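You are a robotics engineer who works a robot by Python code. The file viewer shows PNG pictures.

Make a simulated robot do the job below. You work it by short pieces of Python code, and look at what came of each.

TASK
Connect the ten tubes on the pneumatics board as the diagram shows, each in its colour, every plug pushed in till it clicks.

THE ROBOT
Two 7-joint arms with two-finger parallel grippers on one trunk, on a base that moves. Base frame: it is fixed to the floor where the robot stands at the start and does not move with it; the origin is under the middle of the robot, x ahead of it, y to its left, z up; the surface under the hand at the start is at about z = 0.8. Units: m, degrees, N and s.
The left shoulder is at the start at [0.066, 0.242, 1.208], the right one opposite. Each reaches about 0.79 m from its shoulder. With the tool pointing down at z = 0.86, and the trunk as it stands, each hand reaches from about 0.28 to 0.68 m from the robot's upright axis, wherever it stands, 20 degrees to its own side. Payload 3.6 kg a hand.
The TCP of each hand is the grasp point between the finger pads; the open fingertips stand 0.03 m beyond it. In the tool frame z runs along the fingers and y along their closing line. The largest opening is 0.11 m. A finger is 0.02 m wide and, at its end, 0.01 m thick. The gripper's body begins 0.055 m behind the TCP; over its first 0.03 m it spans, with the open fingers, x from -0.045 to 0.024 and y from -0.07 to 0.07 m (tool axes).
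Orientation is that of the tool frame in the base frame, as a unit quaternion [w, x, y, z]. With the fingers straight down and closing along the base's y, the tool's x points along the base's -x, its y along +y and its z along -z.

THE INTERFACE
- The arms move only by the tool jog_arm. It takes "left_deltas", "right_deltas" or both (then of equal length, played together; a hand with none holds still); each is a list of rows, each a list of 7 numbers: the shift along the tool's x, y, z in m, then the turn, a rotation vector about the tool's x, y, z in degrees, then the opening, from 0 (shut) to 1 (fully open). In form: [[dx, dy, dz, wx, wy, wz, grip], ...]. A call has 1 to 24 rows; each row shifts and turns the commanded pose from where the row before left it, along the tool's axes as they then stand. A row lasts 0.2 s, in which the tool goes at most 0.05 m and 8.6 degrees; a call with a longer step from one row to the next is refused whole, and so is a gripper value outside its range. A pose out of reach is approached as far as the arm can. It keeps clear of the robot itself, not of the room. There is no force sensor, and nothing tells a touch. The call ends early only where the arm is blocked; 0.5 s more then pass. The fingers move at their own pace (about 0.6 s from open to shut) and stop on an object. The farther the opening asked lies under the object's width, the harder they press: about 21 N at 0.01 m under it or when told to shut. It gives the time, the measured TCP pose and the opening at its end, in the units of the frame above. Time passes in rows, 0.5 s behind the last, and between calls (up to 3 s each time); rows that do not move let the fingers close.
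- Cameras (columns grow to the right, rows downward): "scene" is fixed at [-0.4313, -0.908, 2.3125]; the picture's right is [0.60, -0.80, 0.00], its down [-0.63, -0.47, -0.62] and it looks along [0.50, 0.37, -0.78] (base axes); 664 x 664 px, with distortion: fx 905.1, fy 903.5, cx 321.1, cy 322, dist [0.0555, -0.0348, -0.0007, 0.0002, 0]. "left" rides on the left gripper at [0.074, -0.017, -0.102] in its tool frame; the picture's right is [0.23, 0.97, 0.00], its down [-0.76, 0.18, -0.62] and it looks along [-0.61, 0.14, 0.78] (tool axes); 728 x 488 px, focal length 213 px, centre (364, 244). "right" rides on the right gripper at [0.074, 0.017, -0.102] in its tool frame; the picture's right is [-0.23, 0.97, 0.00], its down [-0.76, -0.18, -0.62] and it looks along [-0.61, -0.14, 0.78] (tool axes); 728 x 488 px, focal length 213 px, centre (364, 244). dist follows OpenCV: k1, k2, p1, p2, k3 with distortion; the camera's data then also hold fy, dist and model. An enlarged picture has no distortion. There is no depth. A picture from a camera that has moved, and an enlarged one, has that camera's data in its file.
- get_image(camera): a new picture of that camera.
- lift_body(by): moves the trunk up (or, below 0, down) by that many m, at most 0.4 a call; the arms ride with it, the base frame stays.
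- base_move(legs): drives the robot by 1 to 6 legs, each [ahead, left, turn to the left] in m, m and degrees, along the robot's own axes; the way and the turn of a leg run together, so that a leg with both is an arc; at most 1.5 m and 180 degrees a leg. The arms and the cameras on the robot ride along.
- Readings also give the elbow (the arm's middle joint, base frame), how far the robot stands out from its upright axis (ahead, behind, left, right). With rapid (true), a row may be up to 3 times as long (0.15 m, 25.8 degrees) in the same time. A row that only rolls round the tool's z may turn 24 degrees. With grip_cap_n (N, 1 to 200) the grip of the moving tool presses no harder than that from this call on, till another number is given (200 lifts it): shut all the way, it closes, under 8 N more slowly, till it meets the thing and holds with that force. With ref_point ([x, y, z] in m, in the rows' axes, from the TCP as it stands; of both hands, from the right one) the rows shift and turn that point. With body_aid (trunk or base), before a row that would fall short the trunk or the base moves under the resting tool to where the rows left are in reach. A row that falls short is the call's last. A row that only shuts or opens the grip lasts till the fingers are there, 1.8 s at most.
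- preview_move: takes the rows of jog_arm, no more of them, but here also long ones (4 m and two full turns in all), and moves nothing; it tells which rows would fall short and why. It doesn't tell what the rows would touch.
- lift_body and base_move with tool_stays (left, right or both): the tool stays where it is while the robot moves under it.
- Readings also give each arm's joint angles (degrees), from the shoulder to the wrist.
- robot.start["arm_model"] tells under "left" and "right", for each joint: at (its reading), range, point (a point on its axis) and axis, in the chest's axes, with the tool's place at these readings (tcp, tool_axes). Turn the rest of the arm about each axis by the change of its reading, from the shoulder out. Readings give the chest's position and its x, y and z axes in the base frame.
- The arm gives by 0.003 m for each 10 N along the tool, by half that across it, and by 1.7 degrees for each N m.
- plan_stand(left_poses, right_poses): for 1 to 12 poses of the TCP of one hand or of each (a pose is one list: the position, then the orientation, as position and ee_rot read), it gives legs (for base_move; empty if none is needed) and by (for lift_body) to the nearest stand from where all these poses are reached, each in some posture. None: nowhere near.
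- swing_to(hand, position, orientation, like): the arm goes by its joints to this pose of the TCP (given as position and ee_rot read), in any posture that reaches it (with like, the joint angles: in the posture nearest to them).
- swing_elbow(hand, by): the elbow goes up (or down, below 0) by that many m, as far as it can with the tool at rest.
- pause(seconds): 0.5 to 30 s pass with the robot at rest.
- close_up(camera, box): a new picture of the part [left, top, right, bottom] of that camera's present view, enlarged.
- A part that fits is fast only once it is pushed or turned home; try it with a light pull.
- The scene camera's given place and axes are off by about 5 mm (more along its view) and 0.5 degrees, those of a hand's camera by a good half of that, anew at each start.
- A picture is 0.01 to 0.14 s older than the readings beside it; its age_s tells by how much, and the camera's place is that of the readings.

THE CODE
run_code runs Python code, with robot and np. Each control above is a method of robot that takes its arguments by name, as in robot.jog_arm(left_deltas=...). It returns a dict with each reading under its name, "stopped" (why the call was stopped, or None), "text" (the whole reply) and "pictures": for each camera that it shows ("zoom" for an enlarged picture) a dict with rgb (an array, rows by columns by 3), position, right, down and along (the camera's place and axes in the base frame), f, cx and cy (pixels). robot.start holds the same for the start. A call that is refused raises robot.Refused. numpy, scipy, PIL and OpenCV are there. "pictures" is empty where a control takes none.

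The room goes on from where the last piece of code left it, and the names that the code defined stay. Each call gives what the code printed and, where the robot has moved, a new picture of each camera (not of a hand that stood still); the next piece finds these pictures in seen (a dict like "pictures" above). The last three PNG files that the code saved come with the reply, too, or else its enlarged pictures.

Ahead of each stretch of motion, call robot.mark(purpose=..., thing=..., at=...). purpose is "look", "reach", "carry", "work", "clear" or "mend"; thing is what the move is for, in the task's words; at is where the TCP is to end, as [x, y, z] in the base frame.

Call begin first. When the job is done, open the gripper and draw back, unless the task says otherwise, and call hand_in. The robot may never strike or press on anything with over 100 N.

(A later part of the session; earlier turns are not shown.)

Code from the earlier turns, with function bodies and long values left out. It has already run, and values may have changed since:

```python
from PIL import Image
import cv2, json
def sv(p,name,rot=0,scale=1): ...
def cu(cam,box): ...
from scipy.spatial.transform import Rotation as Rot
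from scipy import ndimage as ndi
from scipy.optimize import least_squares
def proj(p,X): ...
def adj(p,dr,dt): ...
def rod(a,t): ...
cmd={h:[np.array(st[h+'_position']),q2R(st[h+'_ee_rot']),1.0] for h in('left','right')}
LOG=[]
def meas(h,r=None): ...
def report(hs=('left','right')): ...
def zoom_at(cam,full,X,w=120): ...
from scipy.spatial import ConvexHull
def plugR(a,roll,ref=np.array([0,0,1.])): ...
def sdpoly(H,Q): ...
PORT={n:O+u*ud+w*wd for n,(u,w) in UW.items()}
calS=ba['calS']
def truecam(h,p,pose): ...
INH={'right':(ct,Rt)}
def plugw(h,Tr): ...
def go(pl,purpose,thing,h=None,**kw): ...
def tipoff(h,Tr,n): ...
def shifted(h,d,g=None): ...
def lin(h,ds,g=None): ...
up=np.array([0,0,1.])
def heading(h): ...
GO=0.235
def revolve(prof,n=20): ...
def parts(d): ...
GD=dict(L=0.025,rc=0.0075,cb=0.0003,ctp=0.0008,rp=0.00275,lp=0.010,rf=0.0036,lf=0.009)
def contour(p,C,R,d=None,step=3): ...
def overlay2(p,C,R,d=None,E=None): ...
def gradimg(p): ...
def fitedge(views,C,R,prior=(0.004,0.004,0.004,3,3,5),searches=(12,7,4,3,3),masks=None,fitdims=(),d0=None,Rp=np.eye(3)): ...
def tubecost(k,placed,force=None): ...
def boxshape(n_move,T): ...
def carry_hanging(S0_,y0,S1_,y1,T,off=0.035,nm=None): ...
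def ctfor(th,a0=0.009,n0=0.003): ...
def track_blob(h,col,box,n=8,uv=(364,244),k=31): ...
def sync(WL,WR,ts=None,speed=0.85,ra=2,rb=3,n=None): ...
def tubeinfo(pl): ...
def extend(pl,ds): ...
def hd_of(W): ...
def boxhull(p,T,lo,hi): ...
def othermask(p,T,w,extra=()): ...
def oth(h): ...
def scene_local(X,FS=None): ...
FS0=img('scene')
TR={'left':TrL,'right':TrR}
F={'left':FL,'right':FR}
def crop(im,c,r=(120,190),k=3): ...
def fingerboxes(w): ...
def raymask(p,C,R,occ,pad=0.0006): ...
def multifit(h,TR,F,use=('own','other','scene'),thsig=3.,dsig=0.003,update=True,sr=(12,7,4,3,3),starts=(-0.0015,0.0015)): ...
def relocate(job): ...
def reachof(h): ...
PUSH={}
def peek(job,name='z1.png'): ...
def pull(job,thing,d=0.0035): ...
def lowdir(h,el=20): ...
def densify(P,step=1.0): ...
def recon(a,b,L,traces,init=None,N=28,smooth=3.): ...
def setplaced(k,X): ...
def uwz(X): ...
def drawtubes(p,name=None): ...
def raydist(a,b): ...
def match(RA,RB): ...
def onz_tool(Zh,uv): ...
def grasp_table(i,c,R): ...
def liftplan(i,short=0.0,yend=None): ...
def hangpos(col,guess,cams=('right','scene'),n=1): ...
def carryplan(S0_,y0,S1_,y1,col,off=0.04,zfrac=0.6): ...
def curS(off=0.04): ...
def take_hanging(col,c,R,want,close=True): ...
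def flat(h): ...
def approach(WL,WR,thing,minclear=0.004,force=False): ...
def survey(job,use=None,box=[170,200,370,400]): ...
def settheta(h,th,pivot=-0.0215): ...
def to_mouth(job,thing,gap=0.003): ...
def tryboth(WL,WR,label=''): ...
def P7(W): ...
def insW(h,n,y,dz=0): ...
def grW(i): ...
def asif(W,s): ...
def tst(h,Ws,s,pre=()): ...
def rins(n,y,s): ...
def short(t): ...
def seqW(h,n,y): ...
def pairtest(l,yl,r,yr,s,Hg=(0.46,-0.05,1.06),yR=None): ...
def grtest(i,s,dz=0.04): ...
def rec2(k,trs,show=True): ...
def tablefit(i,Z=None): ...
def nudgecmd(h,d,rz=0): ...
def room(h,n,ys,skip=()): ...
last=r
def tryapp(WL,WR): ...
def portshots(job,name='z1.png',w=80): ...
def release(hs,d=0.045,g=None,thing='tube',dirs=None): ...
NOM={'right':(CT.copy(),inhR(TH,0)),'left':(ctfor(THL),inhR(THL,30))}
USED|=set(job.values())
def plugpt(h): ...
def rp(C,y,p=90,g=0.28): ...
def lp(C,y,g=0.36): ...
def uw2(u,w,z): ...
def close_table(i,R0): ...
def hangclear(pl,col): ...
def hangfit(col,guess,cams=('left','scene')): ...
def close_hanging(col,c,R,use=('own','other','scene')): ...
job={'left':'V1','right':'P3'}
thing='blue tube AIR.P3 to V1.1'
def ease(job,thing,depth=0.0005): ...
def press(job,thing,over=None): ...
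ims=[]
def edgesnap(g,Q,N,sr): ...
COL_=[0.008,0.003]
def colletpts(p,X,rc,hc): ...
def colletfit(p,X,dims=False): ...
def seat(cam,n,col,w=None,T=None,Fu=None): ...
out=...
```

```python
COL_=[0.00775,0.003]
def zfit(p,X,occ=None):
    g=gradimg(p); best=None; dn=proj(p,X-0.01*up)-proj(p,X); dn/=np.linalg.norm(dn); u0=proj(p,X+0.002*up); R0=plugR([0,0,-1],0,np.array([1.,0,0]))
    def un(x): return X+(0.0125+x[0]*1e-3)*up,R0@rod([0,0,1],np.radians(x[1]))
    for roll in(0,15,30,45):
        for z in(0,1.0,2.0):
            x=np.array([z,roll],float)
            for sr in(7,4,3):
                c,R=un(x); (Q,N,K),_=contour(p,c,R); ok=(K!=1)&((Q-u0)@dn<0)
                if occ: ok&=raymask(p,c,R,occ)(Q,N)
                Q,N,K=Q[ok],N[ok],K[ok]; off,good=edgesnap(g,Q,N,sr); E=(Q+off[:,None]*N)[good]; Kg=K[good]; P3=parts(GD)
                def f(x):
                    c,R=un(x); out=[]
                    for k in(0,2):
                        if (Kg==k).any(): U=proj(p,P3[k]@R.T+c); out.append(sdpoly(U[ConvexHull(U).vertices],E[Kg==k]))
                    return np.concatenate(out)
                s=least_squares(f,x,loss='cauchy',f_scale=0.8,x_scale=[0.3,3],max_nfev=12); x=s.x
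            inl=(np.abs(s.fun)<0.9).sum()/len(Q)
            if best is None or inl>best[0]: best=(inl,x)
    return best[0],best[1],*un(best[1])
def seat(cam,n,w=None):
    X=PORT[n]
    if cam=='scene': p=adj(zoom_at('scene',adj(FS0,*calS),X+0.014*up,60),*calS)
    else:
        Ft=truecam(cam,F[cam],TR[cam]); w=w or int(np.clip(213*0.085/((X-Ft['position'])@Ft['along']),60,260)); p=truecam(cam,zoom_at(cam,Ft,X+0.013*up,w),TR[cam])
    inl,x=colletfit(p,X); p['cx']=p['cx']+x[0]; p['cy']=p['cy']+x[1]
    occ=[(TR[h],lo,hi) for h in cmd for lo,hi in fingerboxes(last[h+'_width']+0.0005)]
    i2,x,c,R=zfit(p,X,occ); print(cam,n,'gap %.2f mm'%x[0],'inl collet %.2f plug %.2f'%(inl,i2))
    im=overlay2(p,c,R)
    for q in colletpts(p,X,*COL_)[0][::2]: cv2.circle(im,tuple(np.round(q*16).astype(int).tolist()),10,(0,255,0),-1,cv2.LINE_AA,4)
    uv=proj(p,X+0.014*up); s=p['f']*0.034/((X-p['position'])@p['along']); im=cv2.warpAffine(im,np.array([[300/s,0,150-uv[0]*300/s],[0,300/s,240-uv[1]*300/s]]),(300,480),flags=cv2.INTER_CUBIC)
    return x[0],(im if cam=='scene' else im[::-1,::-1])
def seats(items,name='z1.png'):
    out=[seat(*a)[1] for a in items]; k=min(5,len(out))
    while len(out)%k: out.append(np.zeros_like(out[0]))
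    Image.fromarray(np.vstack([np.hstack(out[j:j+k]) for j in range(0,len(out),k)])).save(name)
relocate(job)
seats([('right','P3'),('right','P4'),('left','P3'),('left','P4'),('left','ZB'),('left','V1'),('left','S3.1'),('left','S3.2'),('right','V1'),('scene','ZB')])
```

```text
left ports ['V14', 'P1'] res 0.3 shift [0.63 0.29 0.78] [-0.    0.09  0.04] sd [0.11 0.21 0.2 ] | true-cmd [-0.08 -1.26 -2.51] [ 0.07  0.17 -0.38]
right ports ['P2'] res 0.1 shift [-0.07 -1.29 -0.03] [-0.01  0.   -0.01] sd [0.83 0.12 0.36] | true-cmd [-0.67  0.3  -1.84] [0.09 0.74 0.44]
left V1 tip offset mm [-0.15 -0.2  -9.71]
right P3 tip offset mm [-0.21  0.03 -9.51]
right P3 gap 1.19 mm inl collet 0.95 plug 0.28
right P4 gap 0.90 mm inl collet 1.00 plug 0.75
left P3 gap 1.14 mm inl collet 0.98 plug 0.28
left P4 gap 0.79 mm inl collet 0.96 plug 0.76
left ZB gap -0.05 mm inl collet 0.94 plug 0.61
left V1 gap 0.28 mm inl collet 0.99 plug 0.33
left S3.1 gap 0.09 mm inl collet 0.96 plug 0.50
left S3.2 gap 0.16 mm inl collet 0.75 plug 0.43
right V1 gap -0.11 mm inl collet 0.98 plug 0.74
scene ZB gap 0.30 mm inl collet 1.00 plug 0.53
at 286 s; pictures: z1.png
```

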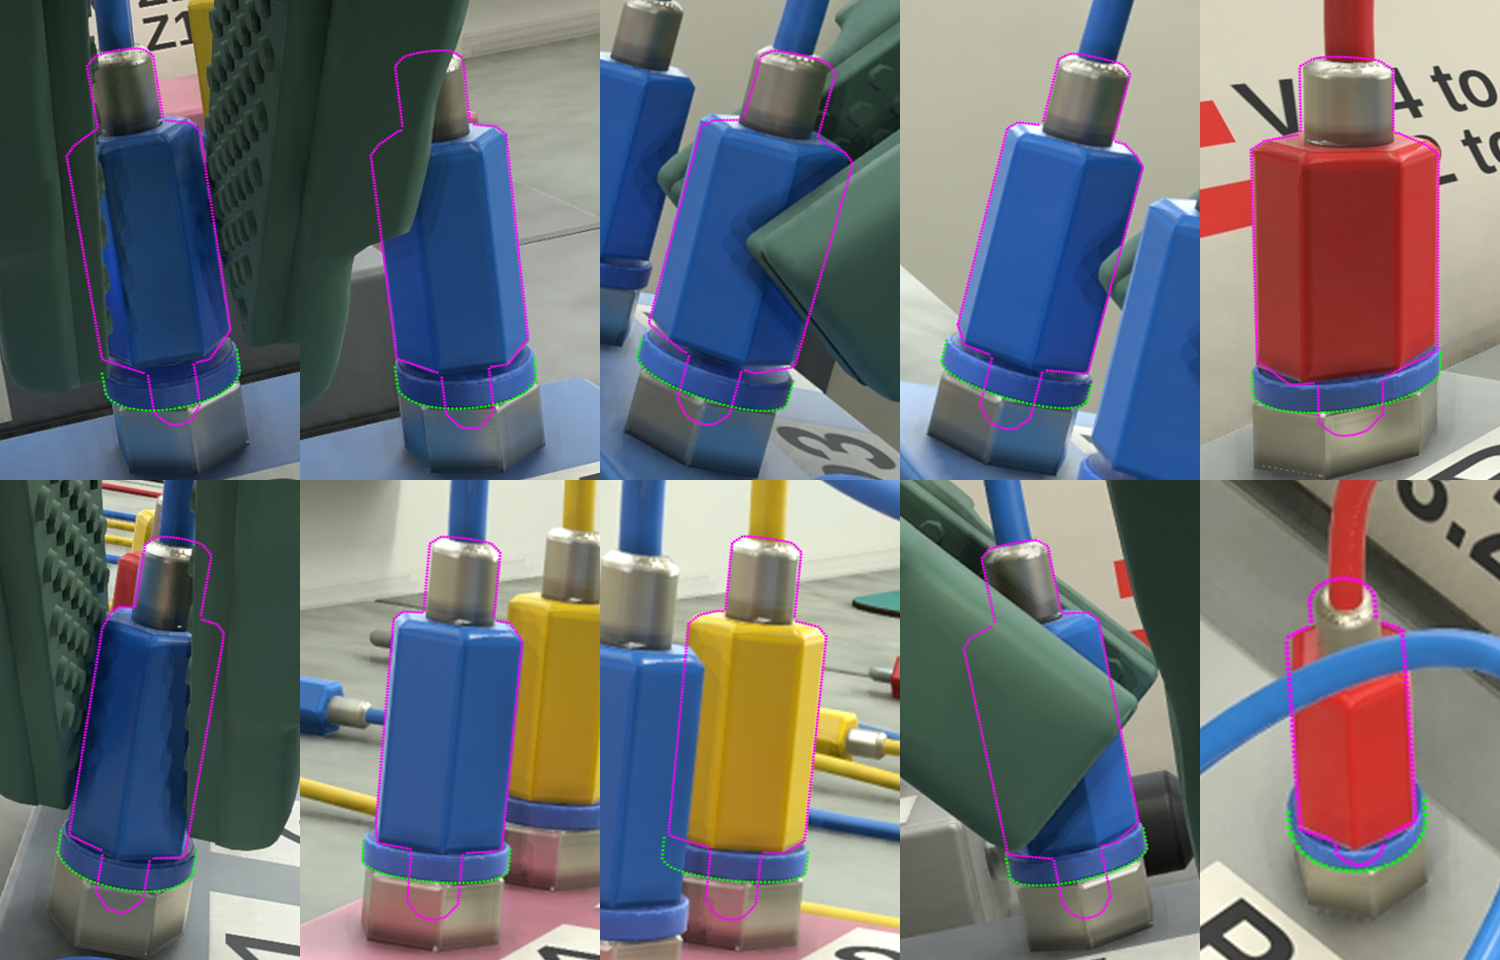

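```python
for k,(r,c_) in enumerate(LOG):
    s=''
    for h in('left','right'):
        P,R=meas(h,r); 
        near=[n for n in PORT if np.linalg.norm((P+R@NOM[h][0]-PORT[n])[:2])<0.008 and (P+R@NOM[h][0]-PORT[n])[2]<0.035]
        if near:
            rv=np.degrees(Rot.from_matrix(c_[h][1].T@R).as_rotvec())
            s+=' | %s %s plugz %.1f dz %.1f rotY %.2f w %.1f'%(h[0],near[0],(P+R@NOM[h][0]-PORT[near[0]])[2]*1e3,(P-c_[h][0])[2]*1e3,rv[1],r[h+'_width']*1e3)
    if s: print(k,r['time_s'],s)
```

```text
7 82.3  | l S3.1 plugz 32.8 dz 0.2 rotY 0.02 w 11.9 | r P4 plugz 33.9 dz 0.6 rotY 0.02 w 13.9
8 83.8  | l S3.1 plugz 23.6 dz 0.9 rotY -0.03 w 11.9 | r P4 plugz 22.1 dz 0.6 rotY -0.10 w 13.9
9 85.2  | l S3.1 plugz 16.9 dz 8.4 rotY -0.32 w 11.9 | r P4 plugz 11.4 dz 3.8 rotY -0.57 w 13.9
10 86.1  | l S3.1 plugz 12.2 dz 8.7 rotY -0.37 w 11.9 | r P4 plugz 11.4 dz 6.7 rotY -0.76 w 13.9
11 87.0  | l S3.1 plugz 12.3 dz -1.5 rotY 0.23 w 11.9 | r P4 plugz 11.0 dz -1.6 rotY -0.02 w 13.9
22 193.1  | l P4 plugz 34.3 dz 0.8 rotY 0.02 w 12.0
23 193.9  | l P4 plugz 25.5 dz 1.6 rotY 0.07 w 12.0
24 195.5  | l P4 plugz 11.3 dz 9.1 rotY -1.03 w 12.0 | r S3.1 plugz 13.0 dz 8.5 rotY -0.34 w 12.2
25 196.3  | l P4 plugz 11.2 dz -2.1 rotY 0.45 w 12.0 | r S3.1 plugz 12.9 dz -3.5 rotY 0.18 w 12.2
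34 220.4  | l V12 plugz 30.4 dz 2.0 rotY -0.35 w 12.0 | r S3.2 plugz 27.1 dz -2.0 rotY 0.02 w 13.4
35 221.5  | l V12 plugz 24.5 dz 1.7 rotY -0.16 w 12.0 | r S3.2 plugz 23.2 dz -1.0 rotY 0.20 w 13.4
36 223.1  | l V12 plugz 10.9 dz 8.3 rotY -0.94 w 12.0 | r S3.2 plugz 11.6 dz 7.9 rotY -0.36 w 13.4
37 224.1  | l V12 plugz 12.1 dz -2.4 rotY 0.10 w 12.0 | r S3.2 plugz 11.6 dz -3.8 rotY 0.22 w 13.4
46 252.7  | l ZB plugz 27.7 dz -0.9 rotY -0.15 w 12.2 | r V2 plugz 29.7 dz 0.2 rotY 0.15 w 13.8
47 253.6  | l ZB plugz 27.1 dz 2.6 rotY -0.13 w 12.2 | r V2 plugz 26.1 dz 0.5 rotY 0.06 w 13.8
48 255.2  | l ZB plugz 11.4 dz 10.3 rotY -0.95 w 12.2 | r V2 plugz 11.7 dz 7.2 rotY -1.04 w 13.8
49 255.9  | l ZB plugz 11.8 dz -1.9 rotY 0.18 w 12.2 | r V2 plugz 14.4 dz -1.8 rotY 0.17 w 13.8
58 281.9  | l V1 plugz 29.0 dz 2.2 rotY -0.06 w 11.9 | r P3 plugz 31.3 dz 0.8 rotY 0.33 w 14.0
59 283.0  | l V1 plugz 22.3 dz -0.1 rotY -0.16 w 11.9 | r P3 plugz 25.3 dz 1.2 rotY 0.24 w 14.0
60 283.8  | l V1 plugz 20.0 dz 1.0 rotY -0.15 w 11.9 | r P3 plugz 23.1 dz 2.3 rotY 0.13 w 14.0
61 285.2  | l V1 plugz 10.1 dz 9.0 rotY -0.68 w 11.9 | r P3 plugz 11.3 dz 6.8 rotY -1.12 w 14.0
62 286.2  | l V1 plugz 10.2 dz -3.0 rotY -0.02 w 11.9 | r P3 plugz 13.9 dz -1.3 rotY 0.74 w 13.9
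at 286 s; pictures: none, as the robot has not moved
```

```python
v=lowdir('left')
pl={'left':[shifted('left',[0,0,0],GO)]+lin('left',[v*0.04*k for k in(.25,.7,1)],GO),'right':lin('right',[up*z for z in(.0008,.0016,.0024,.003)])}
go(pl,'work','light pull on '+thing,quiet=True); INH['left']=NOM['left']; USED|={'V1'}
job={'right':'P3'}; relocate(job); report(); seats([('right','P3'),('left','P3'),('left','P4'),('left','V1'),('right','V1')])
```

```text
4 rows; every row is in reach
left ports ['V14', 'S2.2', 'V4', 'P1'] res 0.7 shift [ 0.39 -0.66  0.25] [-0.05  0.02  0.04] sd [0.08 0.12 0.09] | true-cmd [-1.02 -1.43  0.38] [ 0.02  0.09 -0.35]
right ports ['P2', 'V4', 'V14'] res 0.7 shift [ 0.73 -0.15 -0.11] [-0.04  0.03  0.  ] sd [0.58 0.13 0.29] | true-cmd [-1.3   0.72  1.52] [-0.22  0.18  0.28]
right P3 tip offset mm [-0.45  0.16 -2.91]
left P [0.4855 0.0037 0.8983] meas-cmd mm [-1.72 -0.34 -0.2 ] rot [ 0.02  0.15 -0.46] w 0.0261 q [ 71  21 -70  58 132 -90 -55]
right P [ 0.3441 -0.0656  0.8894] meas-cmd mm [-1.02 -0.95  1.37] rot [-0.22  0.14  0.29] w 0.0139 q [  88    2 -116  110   77 -117  170]
right P3 gap 0.73 mm inl collet 0.99 plug 0.25
left P3 gap 0.24 mm inl collet 0.97 plug 0.37
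left P4 gap 0.82 mm inl collet 0.93 plug 0.78
left V1 gap 0.44 mm inl collet 0.99 plug 0.36
right V1 gap 0.20 mm inl collet 0.97 plug 0.76
at 288 s; pictures: scene, right, left, z1.png
```

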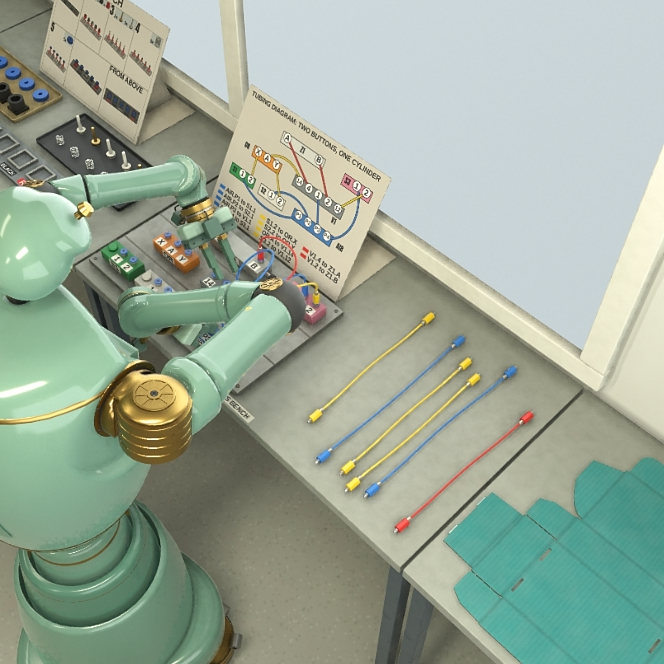

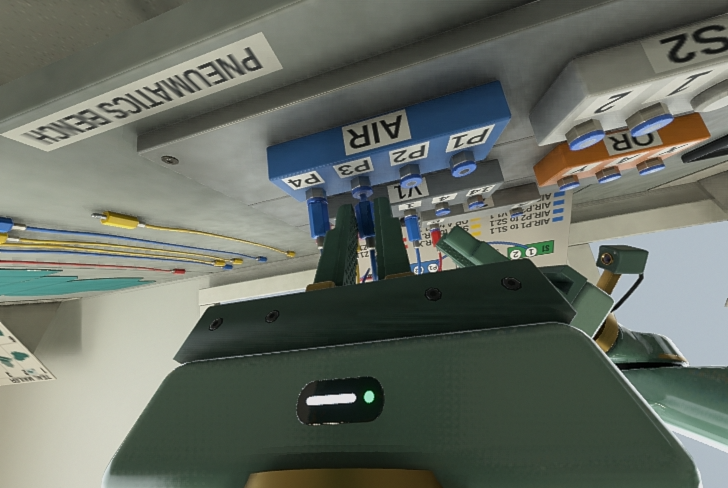

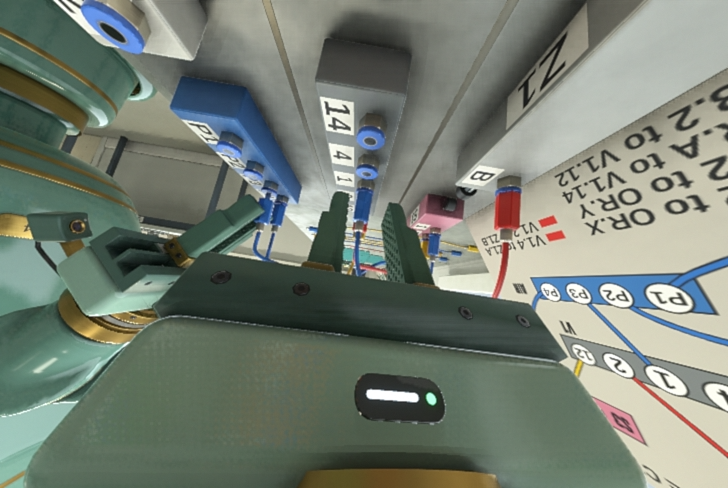

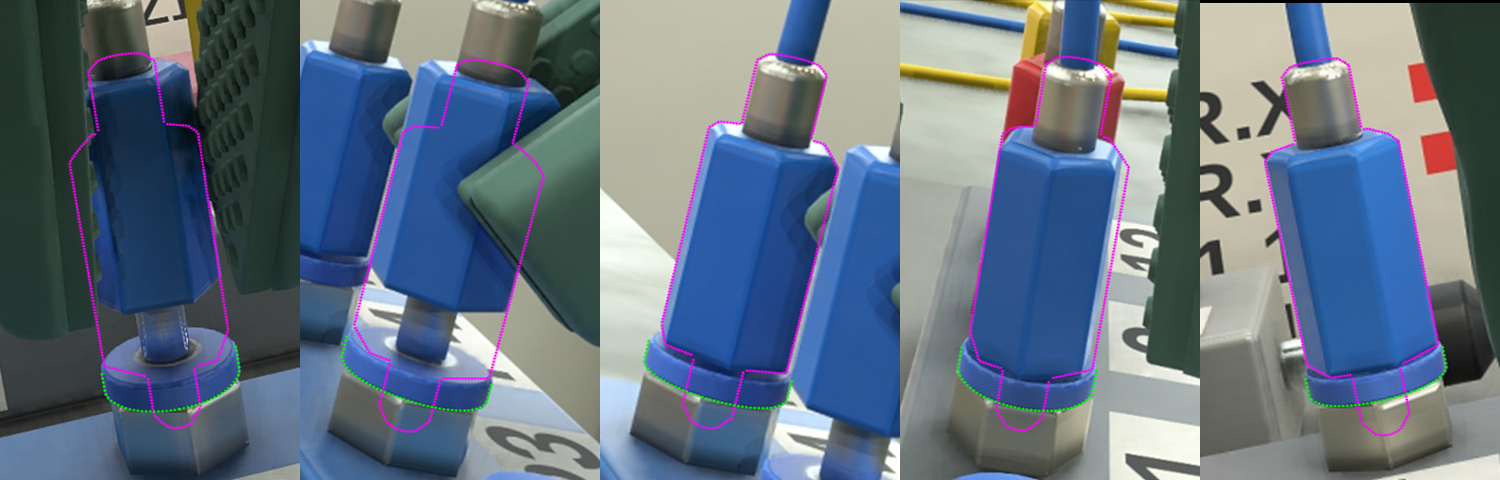

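```python
ct,Rt=INH['right']; INH['right']=(ct-0.0022*Rt[:,2],Rt)
go({'right':lin('right',[up*z for z in(.003,.007,.009)])},'mend','blue plug at AIR.P3, lifted clear',quiet=True)
relocate({}); im=multifit('right',TR,F,use=('own','other')); Image.fromarray(im).save('z2.png')
print((tipoff('right',TR['right'],'P3')*1e3).round(2),plugw('right',TR['right'])[1][:,2]); portshots(job); report(['right'])
sv(cu('scene',[170,200,370,400]),'z3.png')
```

```text
3 rows; every row is in reach
left ports ['V14', 'S2.2', 'V4', 'P1'] res 0.8 shift [ 0.59 -0.22 -0.05] [-0.03  0.05  0.05] sd [0.08 0.12 0.09] | true-cmd [-0.57 -0.74 -0.12] [ 0.04  0.13 -0.34]
right ports ['P2', 'V4', 'S2.2', 'V14'] res 0.5 shift [ 0.88 -0.41 -0.03] [-0.02  0.01  0.04] sd [0.16 0.11 0.14] | true-cmd [-0.72  0.69  0.14] [0.01 0.11 0.45]
right c [-5.05  0.01 27.87] theta 41.8 side -0.6 roll 52.2 was c [-5.18  0.   27.51] theta 41.3 side -0.5 roll 54.6 inl 0.73 n 281 tip moved [ 0.29 -0.03  0.21]
[0.09 0.34 6.55] [-0.0063 -0.0005 -1.    ]
right P [ 0.3433 -0.0636  0.8966] meas-cmd mm [-1.82  1.05 -0.43] rot [-0.    0.12  0.37] w 0.0139 q [  89    2 -116  112   78 -117  170]
at 289 s; pictures: scene, right, z2.png, z1.png, z3.png
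```

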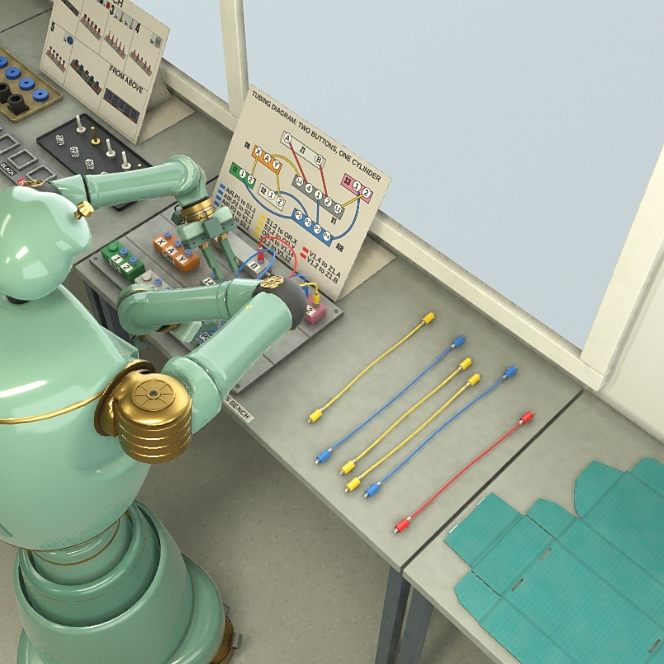

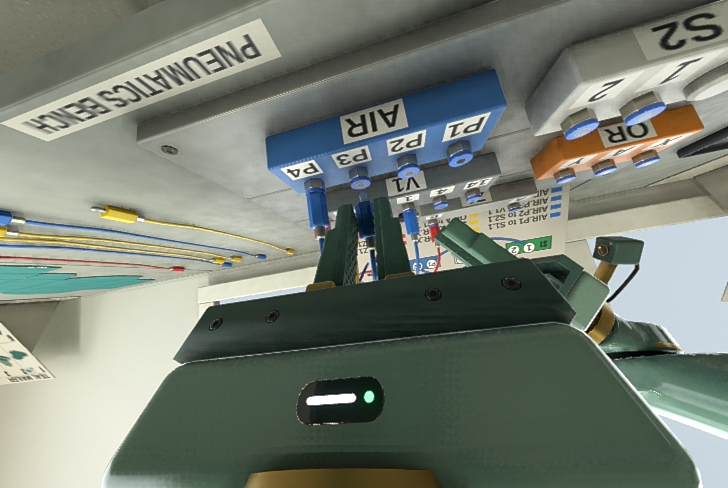

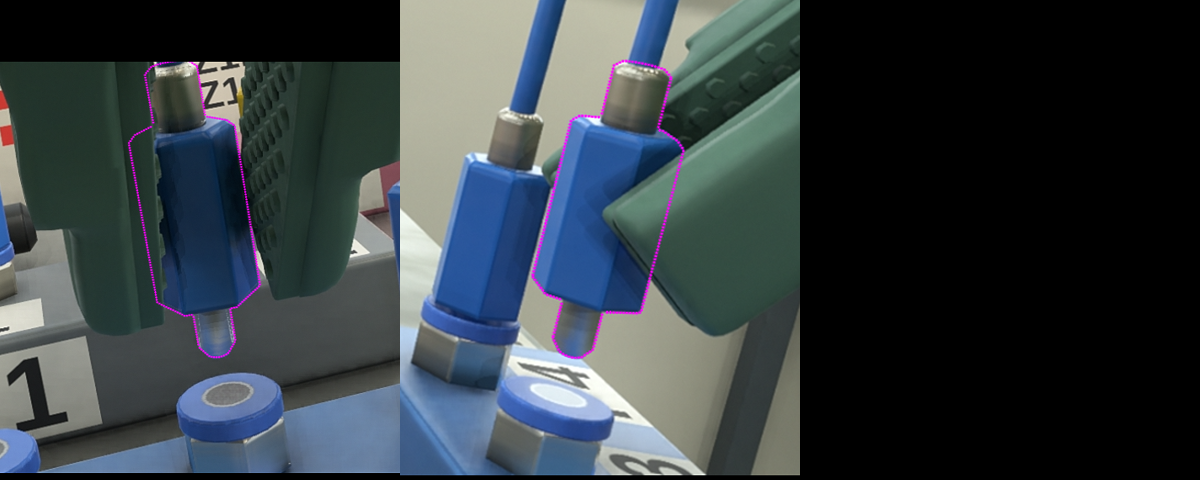

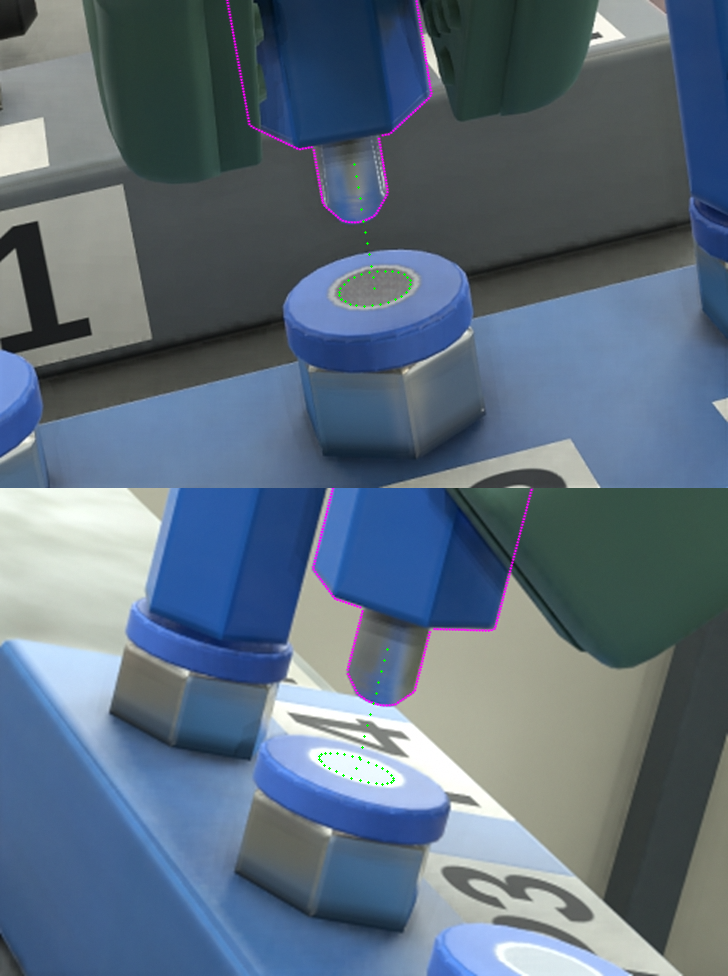

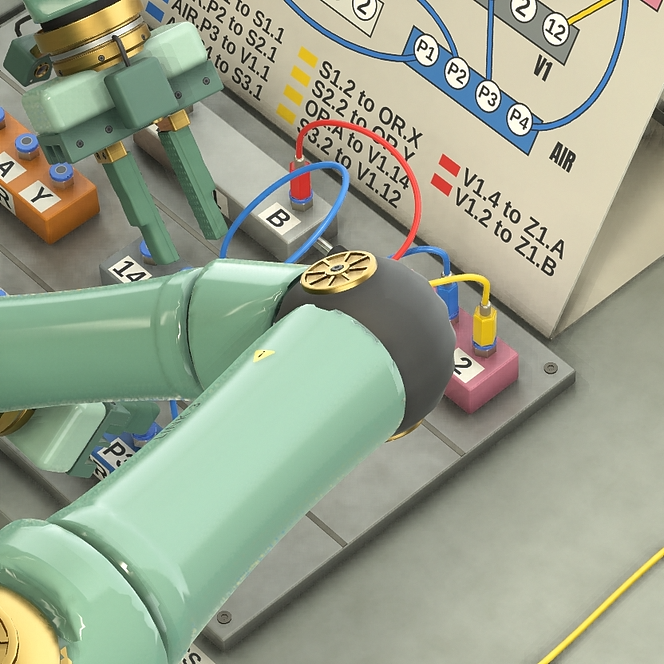

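```python
t=tipoff('right',TR['right'],'P3'); lat=np.array([0.0003,-t[1],0]); gap=t[2]; ov=0.0075; f=heading('right')
zs=[gap*0.4,gap,gap+0.004,gap+0.008,gap+0.009+ov*0.4,gap+0.009+ov*0.75,gap+0.009+ov,gap+0.009+ov]; fs=[0,0,0,0,.3,.7,1,1]
go({'right':lin('right',[lat-up*z+f*0.001*k for z,k in zip(zs,fs)])},'mend','blue plug at AIR.P3, pressed home again',quiet=True)
relocate(job); report(['right']); seats([('right','P3'),('left','P3'),('left','P4')]); portshots(job,'z2.png')
```

```text
8 rows; every row is in reach
left ports ['V14', 'S2.2', 'V4', 'P1', 'P2'] res 0.8 shift [0.07 0.33 0.52] [-0.06  0.1   0.01] sd [0.07 0.1  0.09] | true-cmd [-1.99 -1.27  0.71] [ 0.08  0.02 -0.33]
right ports ['P2', 'P1'] res 0.2 shift [ 0.62 -0.52 -0.08] [-0.   -0.   -0.02] sd [0.44 0.1  0.19] | true-cmd [-2.59  1.05  6.86] [-0.2  -0.68  0.32]
right P3 tip offset mm [ 0.04 -0.   -9.46]
right P [ 0.3439 -0.0642  0.8808] meas-cmd mm [-2.51  0.97  6.83] rot [-0.19 -0.7   0.33] w 0.0139 q [  86    1 -117  109   75 -117  170]
right P3 gap -0.22 mm inl collet 0.90 plug 0.22
left P3 gap 0.03 mm inl collet 0.97 plug 0.58
left P4 gap 2.36 mm inl collet 0.94 plug 0.66
at 290 s; pictures: scene, right, z1.png, z2.png
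```

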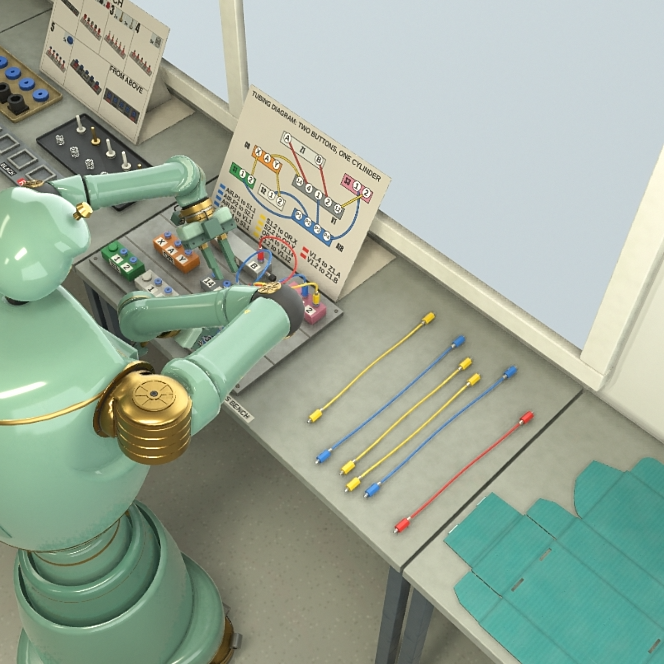

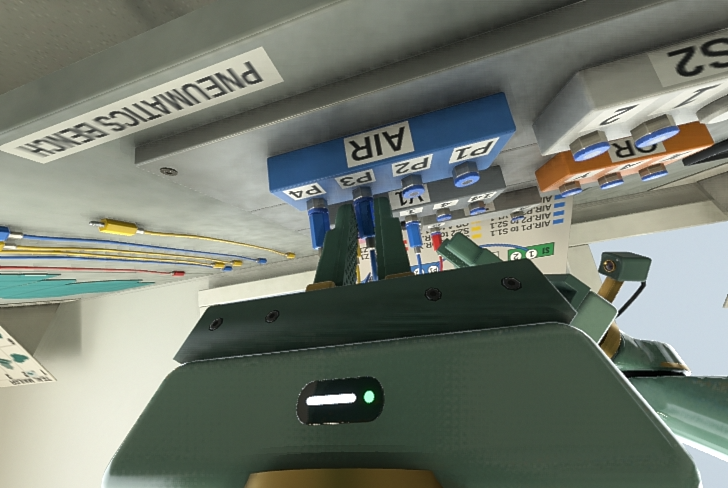

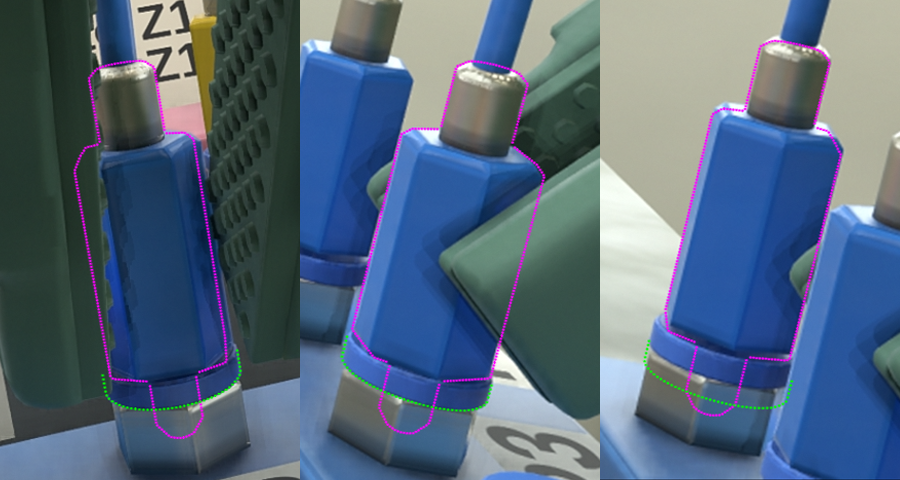

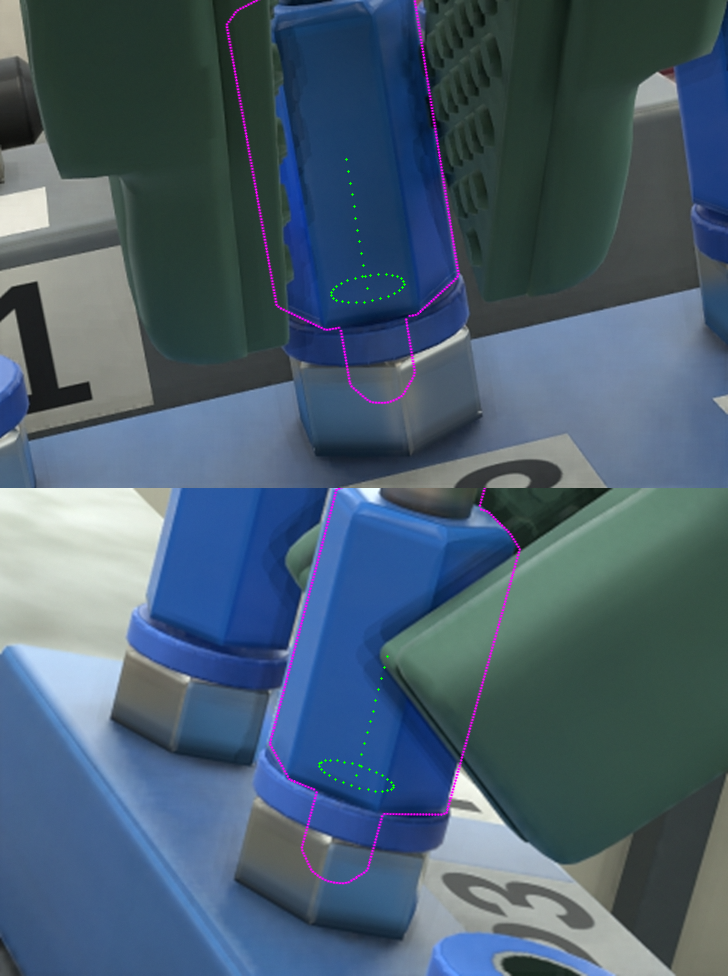

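```python
go({'right':lin('right',[up*0.0095*k-f*0.001*k for k in(.4,.8,1)])},'work','light pull on '+thing,quiet=True)
relocate(job); report(['right']); seats([('right','P3'),('left','P3'),('left','P4')]); portshots(job,'z2.png')
```

```text
3 rows; every row is in reach
left ports ['V14', 'S2.2', 'V4', 'P1', 'P2'] res 0.7 shift [-0.06  0.34  0.56] [-0.04  0.09  0.01] sd [0.07 0.1  0.09] | true-cmd [-0.56 -0.86  0.06] [ 0.05  0.11 -0.32]
right ports ['V4'] res 0.1 shift [ 0.14 -0.11  0.63] [ 0.01 -0.02 -0.01] sd [0.89 0.28 0.35] | true-cmd [-2.38  0.68 -1.65] [-0.11  0.55  0.43]
right P3 tip offset mm [-1.57 -0.09 -8.94]
right P [ 0.343  -0.0649  0.881 ] meas-cmd mm [-2.42  0.09 -2.47] rot [-0.1   0.6   0.43] w 0.0139 q [  87    2 -117  110   76 -116  169]
right P3 gap 0.26 mm inl collet 0.90 plug 0.31
left P3 gap 0.24 mm inl collet 1.00 plug 0.20
left P4 gap 0.78 mm inl collet 0.93 plug 0.51
at 291 s; pictures: scene, z1.png, z2.png
```

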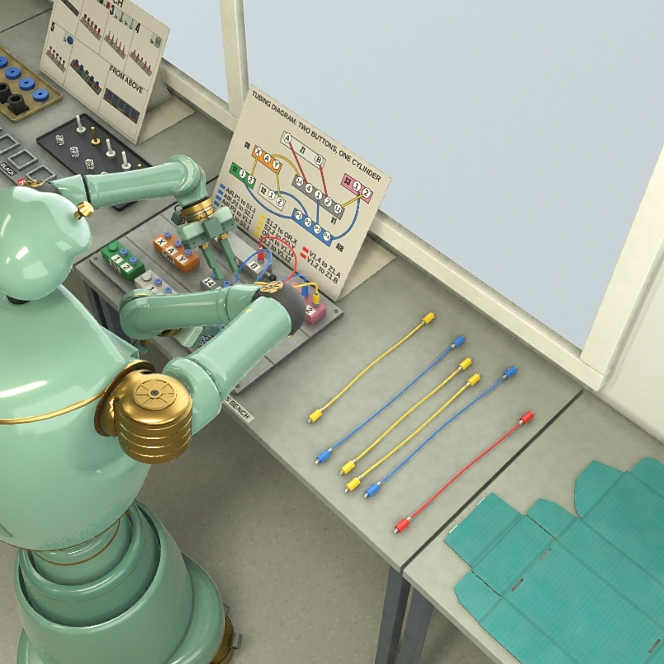

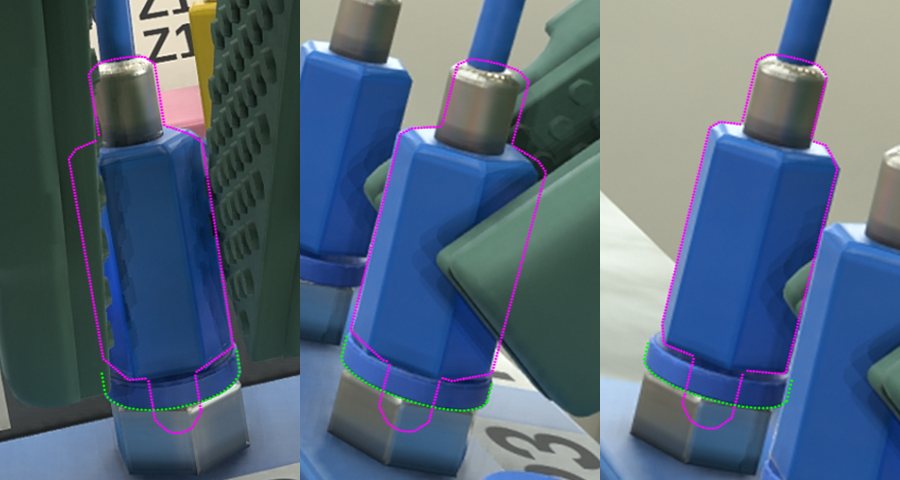

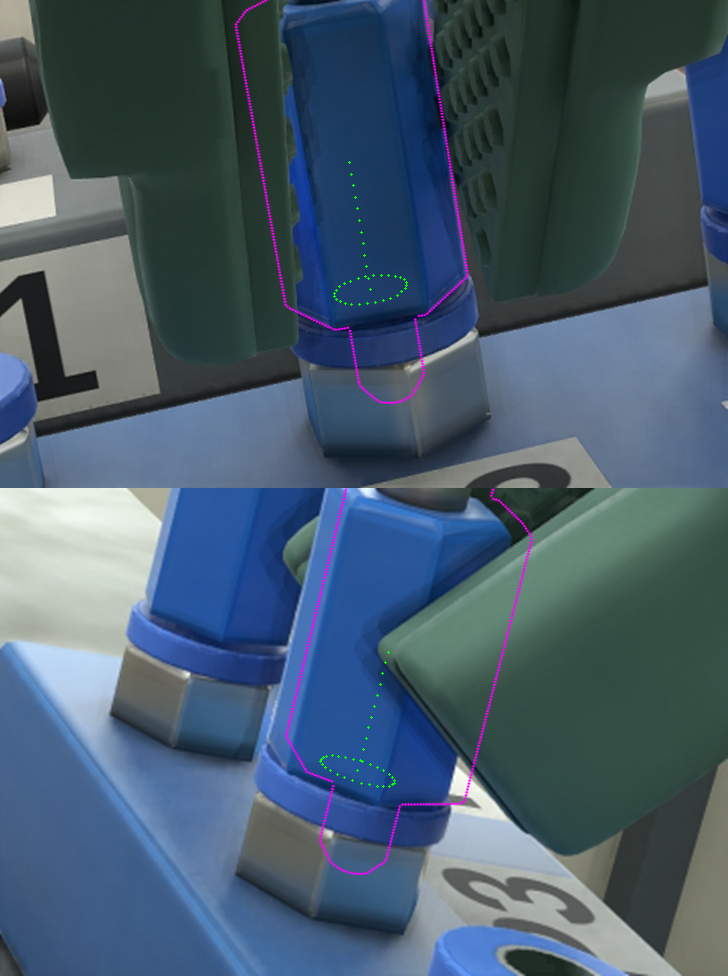

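```python
go({'right':lin('right',[up*0.001,up*0.002])},'work','light pull on '+thing,quiet=True)
relocate(job); report(['right']); seats([('right','P3'),('left','P3'),('left','P4')]); portshots(job,'z2.png')
```

```text
2 rows; every row is in reach
left ports ['V14', 'S2.2', 'P1', 'P2'] res 0.4 shift [-0.04  0.29  0.61] [-0.07  0.14 -0.03] sd [0.09 0.11 0.11] | true-cmd [-0.24 -0.71 -0.08] [ 0.06  0.14 -0.3 ]
right ports ['P2', 'V4'] res 0.5 shift [ 0.56 -0.31  0.36] [-0.02  0.09  0.04] sd [0.73 0.12 0.33] | true-cmd [-1.21  0.65 -2.61] [0.08 0.82 0.42]
right P3 tip offset mm [-0.58 -0.   -8.02]
right P [ 0.3443 -0.0652  0.8824] meas-cmd mm [-1.12 -0.21 -3.07] rot [0.05 0.63 0.38] w 0.0139 q [  87    2 -116  110   76 -116  168]
right P3 gap 1.53 mm inl collet 0.95 plug 0.28
left P3 gap 0.39 mm inl collet 0.99 plug 0.21
left P4 gap 0.89 mm inl collet 0.91 plug 0.49
at 292 s; pictures: scene, z1.png, z2.png
```

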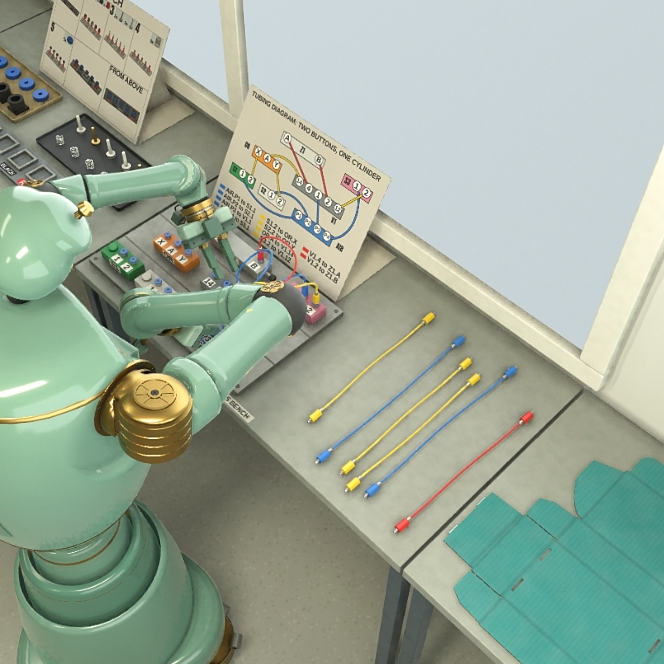

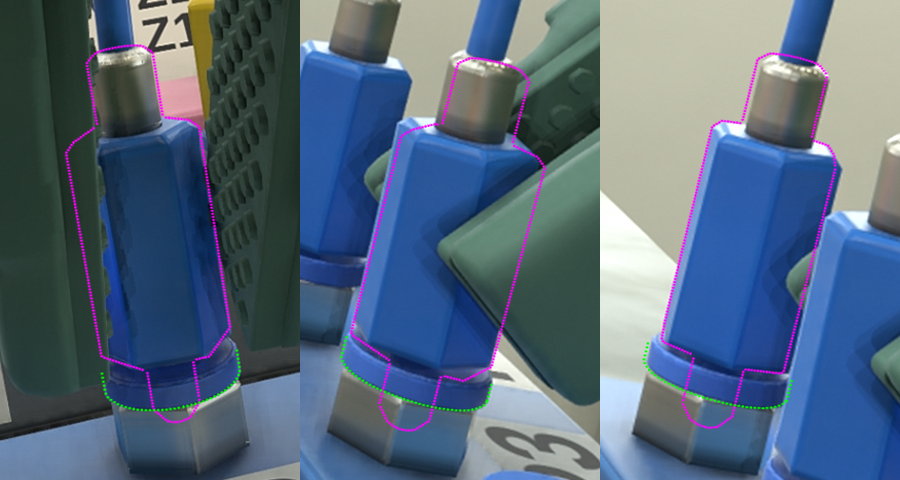

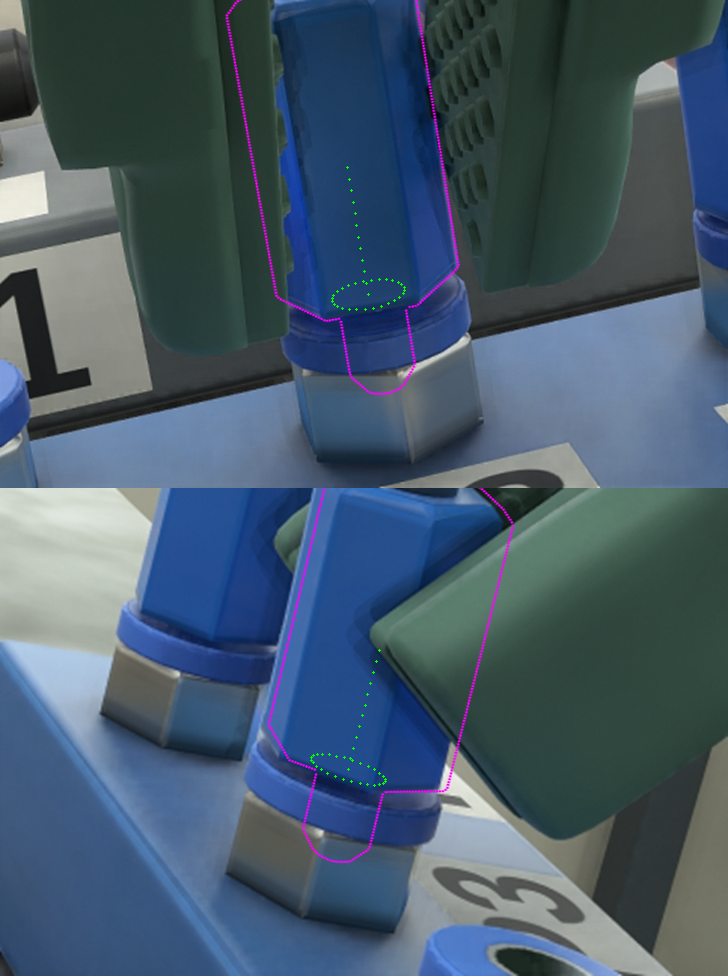

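```python
top=0.0115; bot=-0.0112
zs=[0.003,0.008,top,top,top-0.003,top-0.0066,top-0.0106,top-0.0146,bot+0.0045,bot+0.0019,bot,bot]; fs=[0]*8+[.3,.7,1,1]
go({'right':lin('right',[up*z+f*0.001*k for z,k in zip(zs,fs)])},'mend','blue plug at AIR.P3, lifted clear and pressed home again',quiet=True)
relocate(job); report(['right']); seats([('right','P3'),('left','P3')]); portshots(job,'z2.png')
```

```text
12 rows; every row is in reach
left ports ['V14', 'V4', 'P1', 'P2'] res 0.5 shift [-0.38  0.67 -0.02] [-0.02  0.03  0.01] sd [0.08 0.22 0.15] | true-cmd [-1.96 -1.34  0.71] [ 0.07  0.01 -0.32]
right ports ['P2'] res 0.1 shift [ 0.2  -0.8   0.71] [-0.   -0.01 -0.01] sd [0.86 0.12 0.34] | true-cmd [-2.52  1.13  6.6 ] [-0.29 -0.65  0.25]
right P3 tip offset mm [ 0.08 -0.01 -9.42]
right P [ 0.3443 -0.0642  0.8802] meas-cmd mm [-2.11  0.97  5.93] rot [-0.39 -0.57  0.25] w 0.0139 q [  86    1 -117  109   75 -117  170]
right P3 gap 0.17 mm inl collet 0.90 plug 0.28
left P3 gap 0.08 mm inl collet 0.97 plug 0.38
at 295 s; pictures: scene, z1.png, z2.png
```

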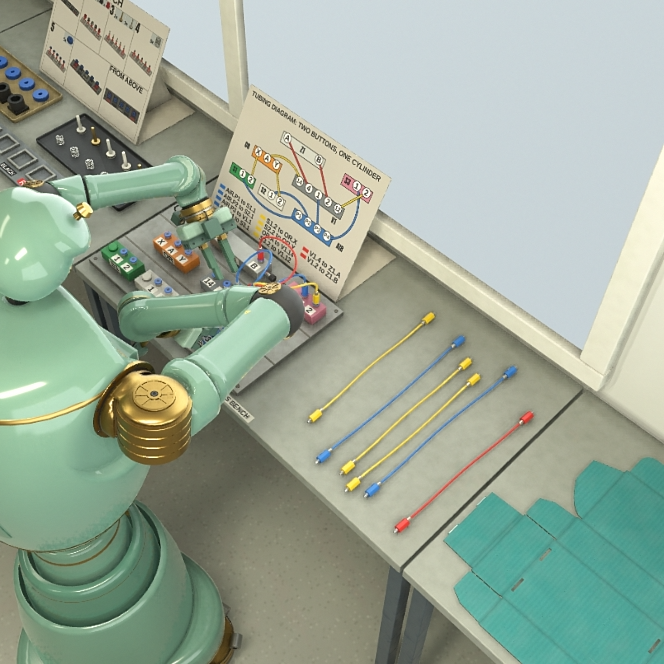

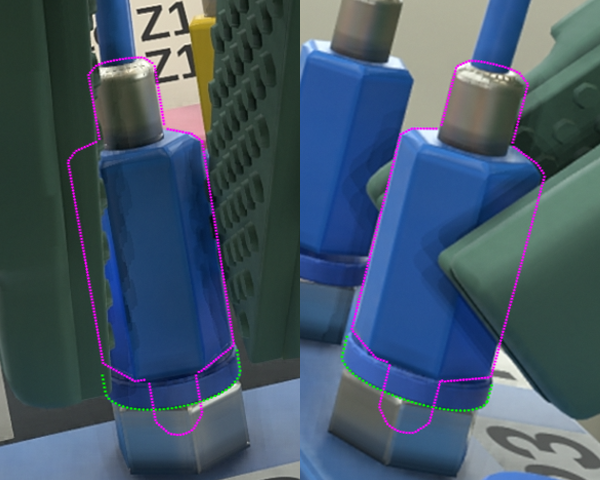

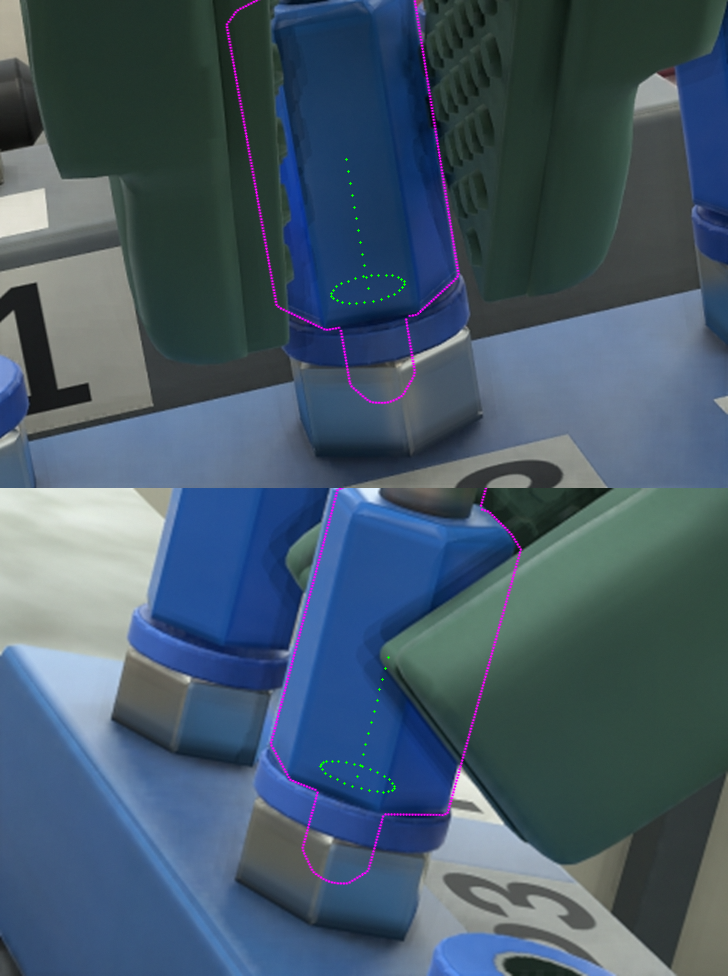

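```python
go({'right':lin('right',[up*0.0078*k-f*0.001*k for k in(.4,.8,1)])},'work','light pull on '+thing,quiet=True)
relocate(job); report(['right']); seats([('right','P3'),('left','P3')]); portshots(job,'z2.png')
def rollof(cam,n):
    X=PORT[n]; Ft=truecam(cam,F[cam],TR[cam]); w=int(np.clip(213*0.085/((X-Ft['position'])@Ft['along']),60,260)); p=truecam(cam,zoom_at(cam,Ft,X+0.013*up,w),TR[cam])
    inl,x=colletfit(p,X); p['cx']=p['cx']+x[0]; p['cy']=p['cy']+x[1]
    i2,x,c,R=zfit(p,X,[(TR[h],lo,hi) for h in cmd for lo,hi in fingerboxes(last[h+'_width']+0.0005)]); print(cam,n,'gap %.2f'%x[0],'corner heading %.0f'%(np.degrees(np.arctan2(R[1,0],R[0,0]))%60),round(i2,2)); return c,R
c4,R4=rollof('right','P4'); rollof('left','P4')
```

```text
3 rows; every row is in reach
left ports ['V14', 'S2.2', 'P1', 'P2'] res 0.3 shift [ 0.05 -0.34 -0.01] [-0.03  0.06  0.04] sd [0.09 0.11 0.1 ] | true-cmd [-0.32 -0.62 -0.23] [ 0.05  0.16 -0.31]
right ports ['P2', 'V4'] res 0.1 shift [ 0.3  -0.31  0.81] [ 0.01 -0.02 -0.04] sd [0.71 0.12 0.31] | true-cmd [-1.3   0.69 -0.51] [0.02 0.48 0.46]
right P3 tip offset mm [-0.43  0.01 -9.18]
right P [ 0.3437 -0.0653  0.8799] meas-cmd mm [-1.72 -0.31 -2.17] rot [-0.01  0.48  0.48] w 0.0139 q [  87    2 -116  110   75 -116  169]
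right P3 gap 0.13 mm inl collet 0.90 plug 0.21
left P3 gap -0.72 mm inl collet 0.99 plug 0.16
right P4 gap 1.01 corner heading 10 0.73
left P4 gap 0.80 corner heading 0 0.47
at 295 s; pictures: scene, z1.png, z2.png
```

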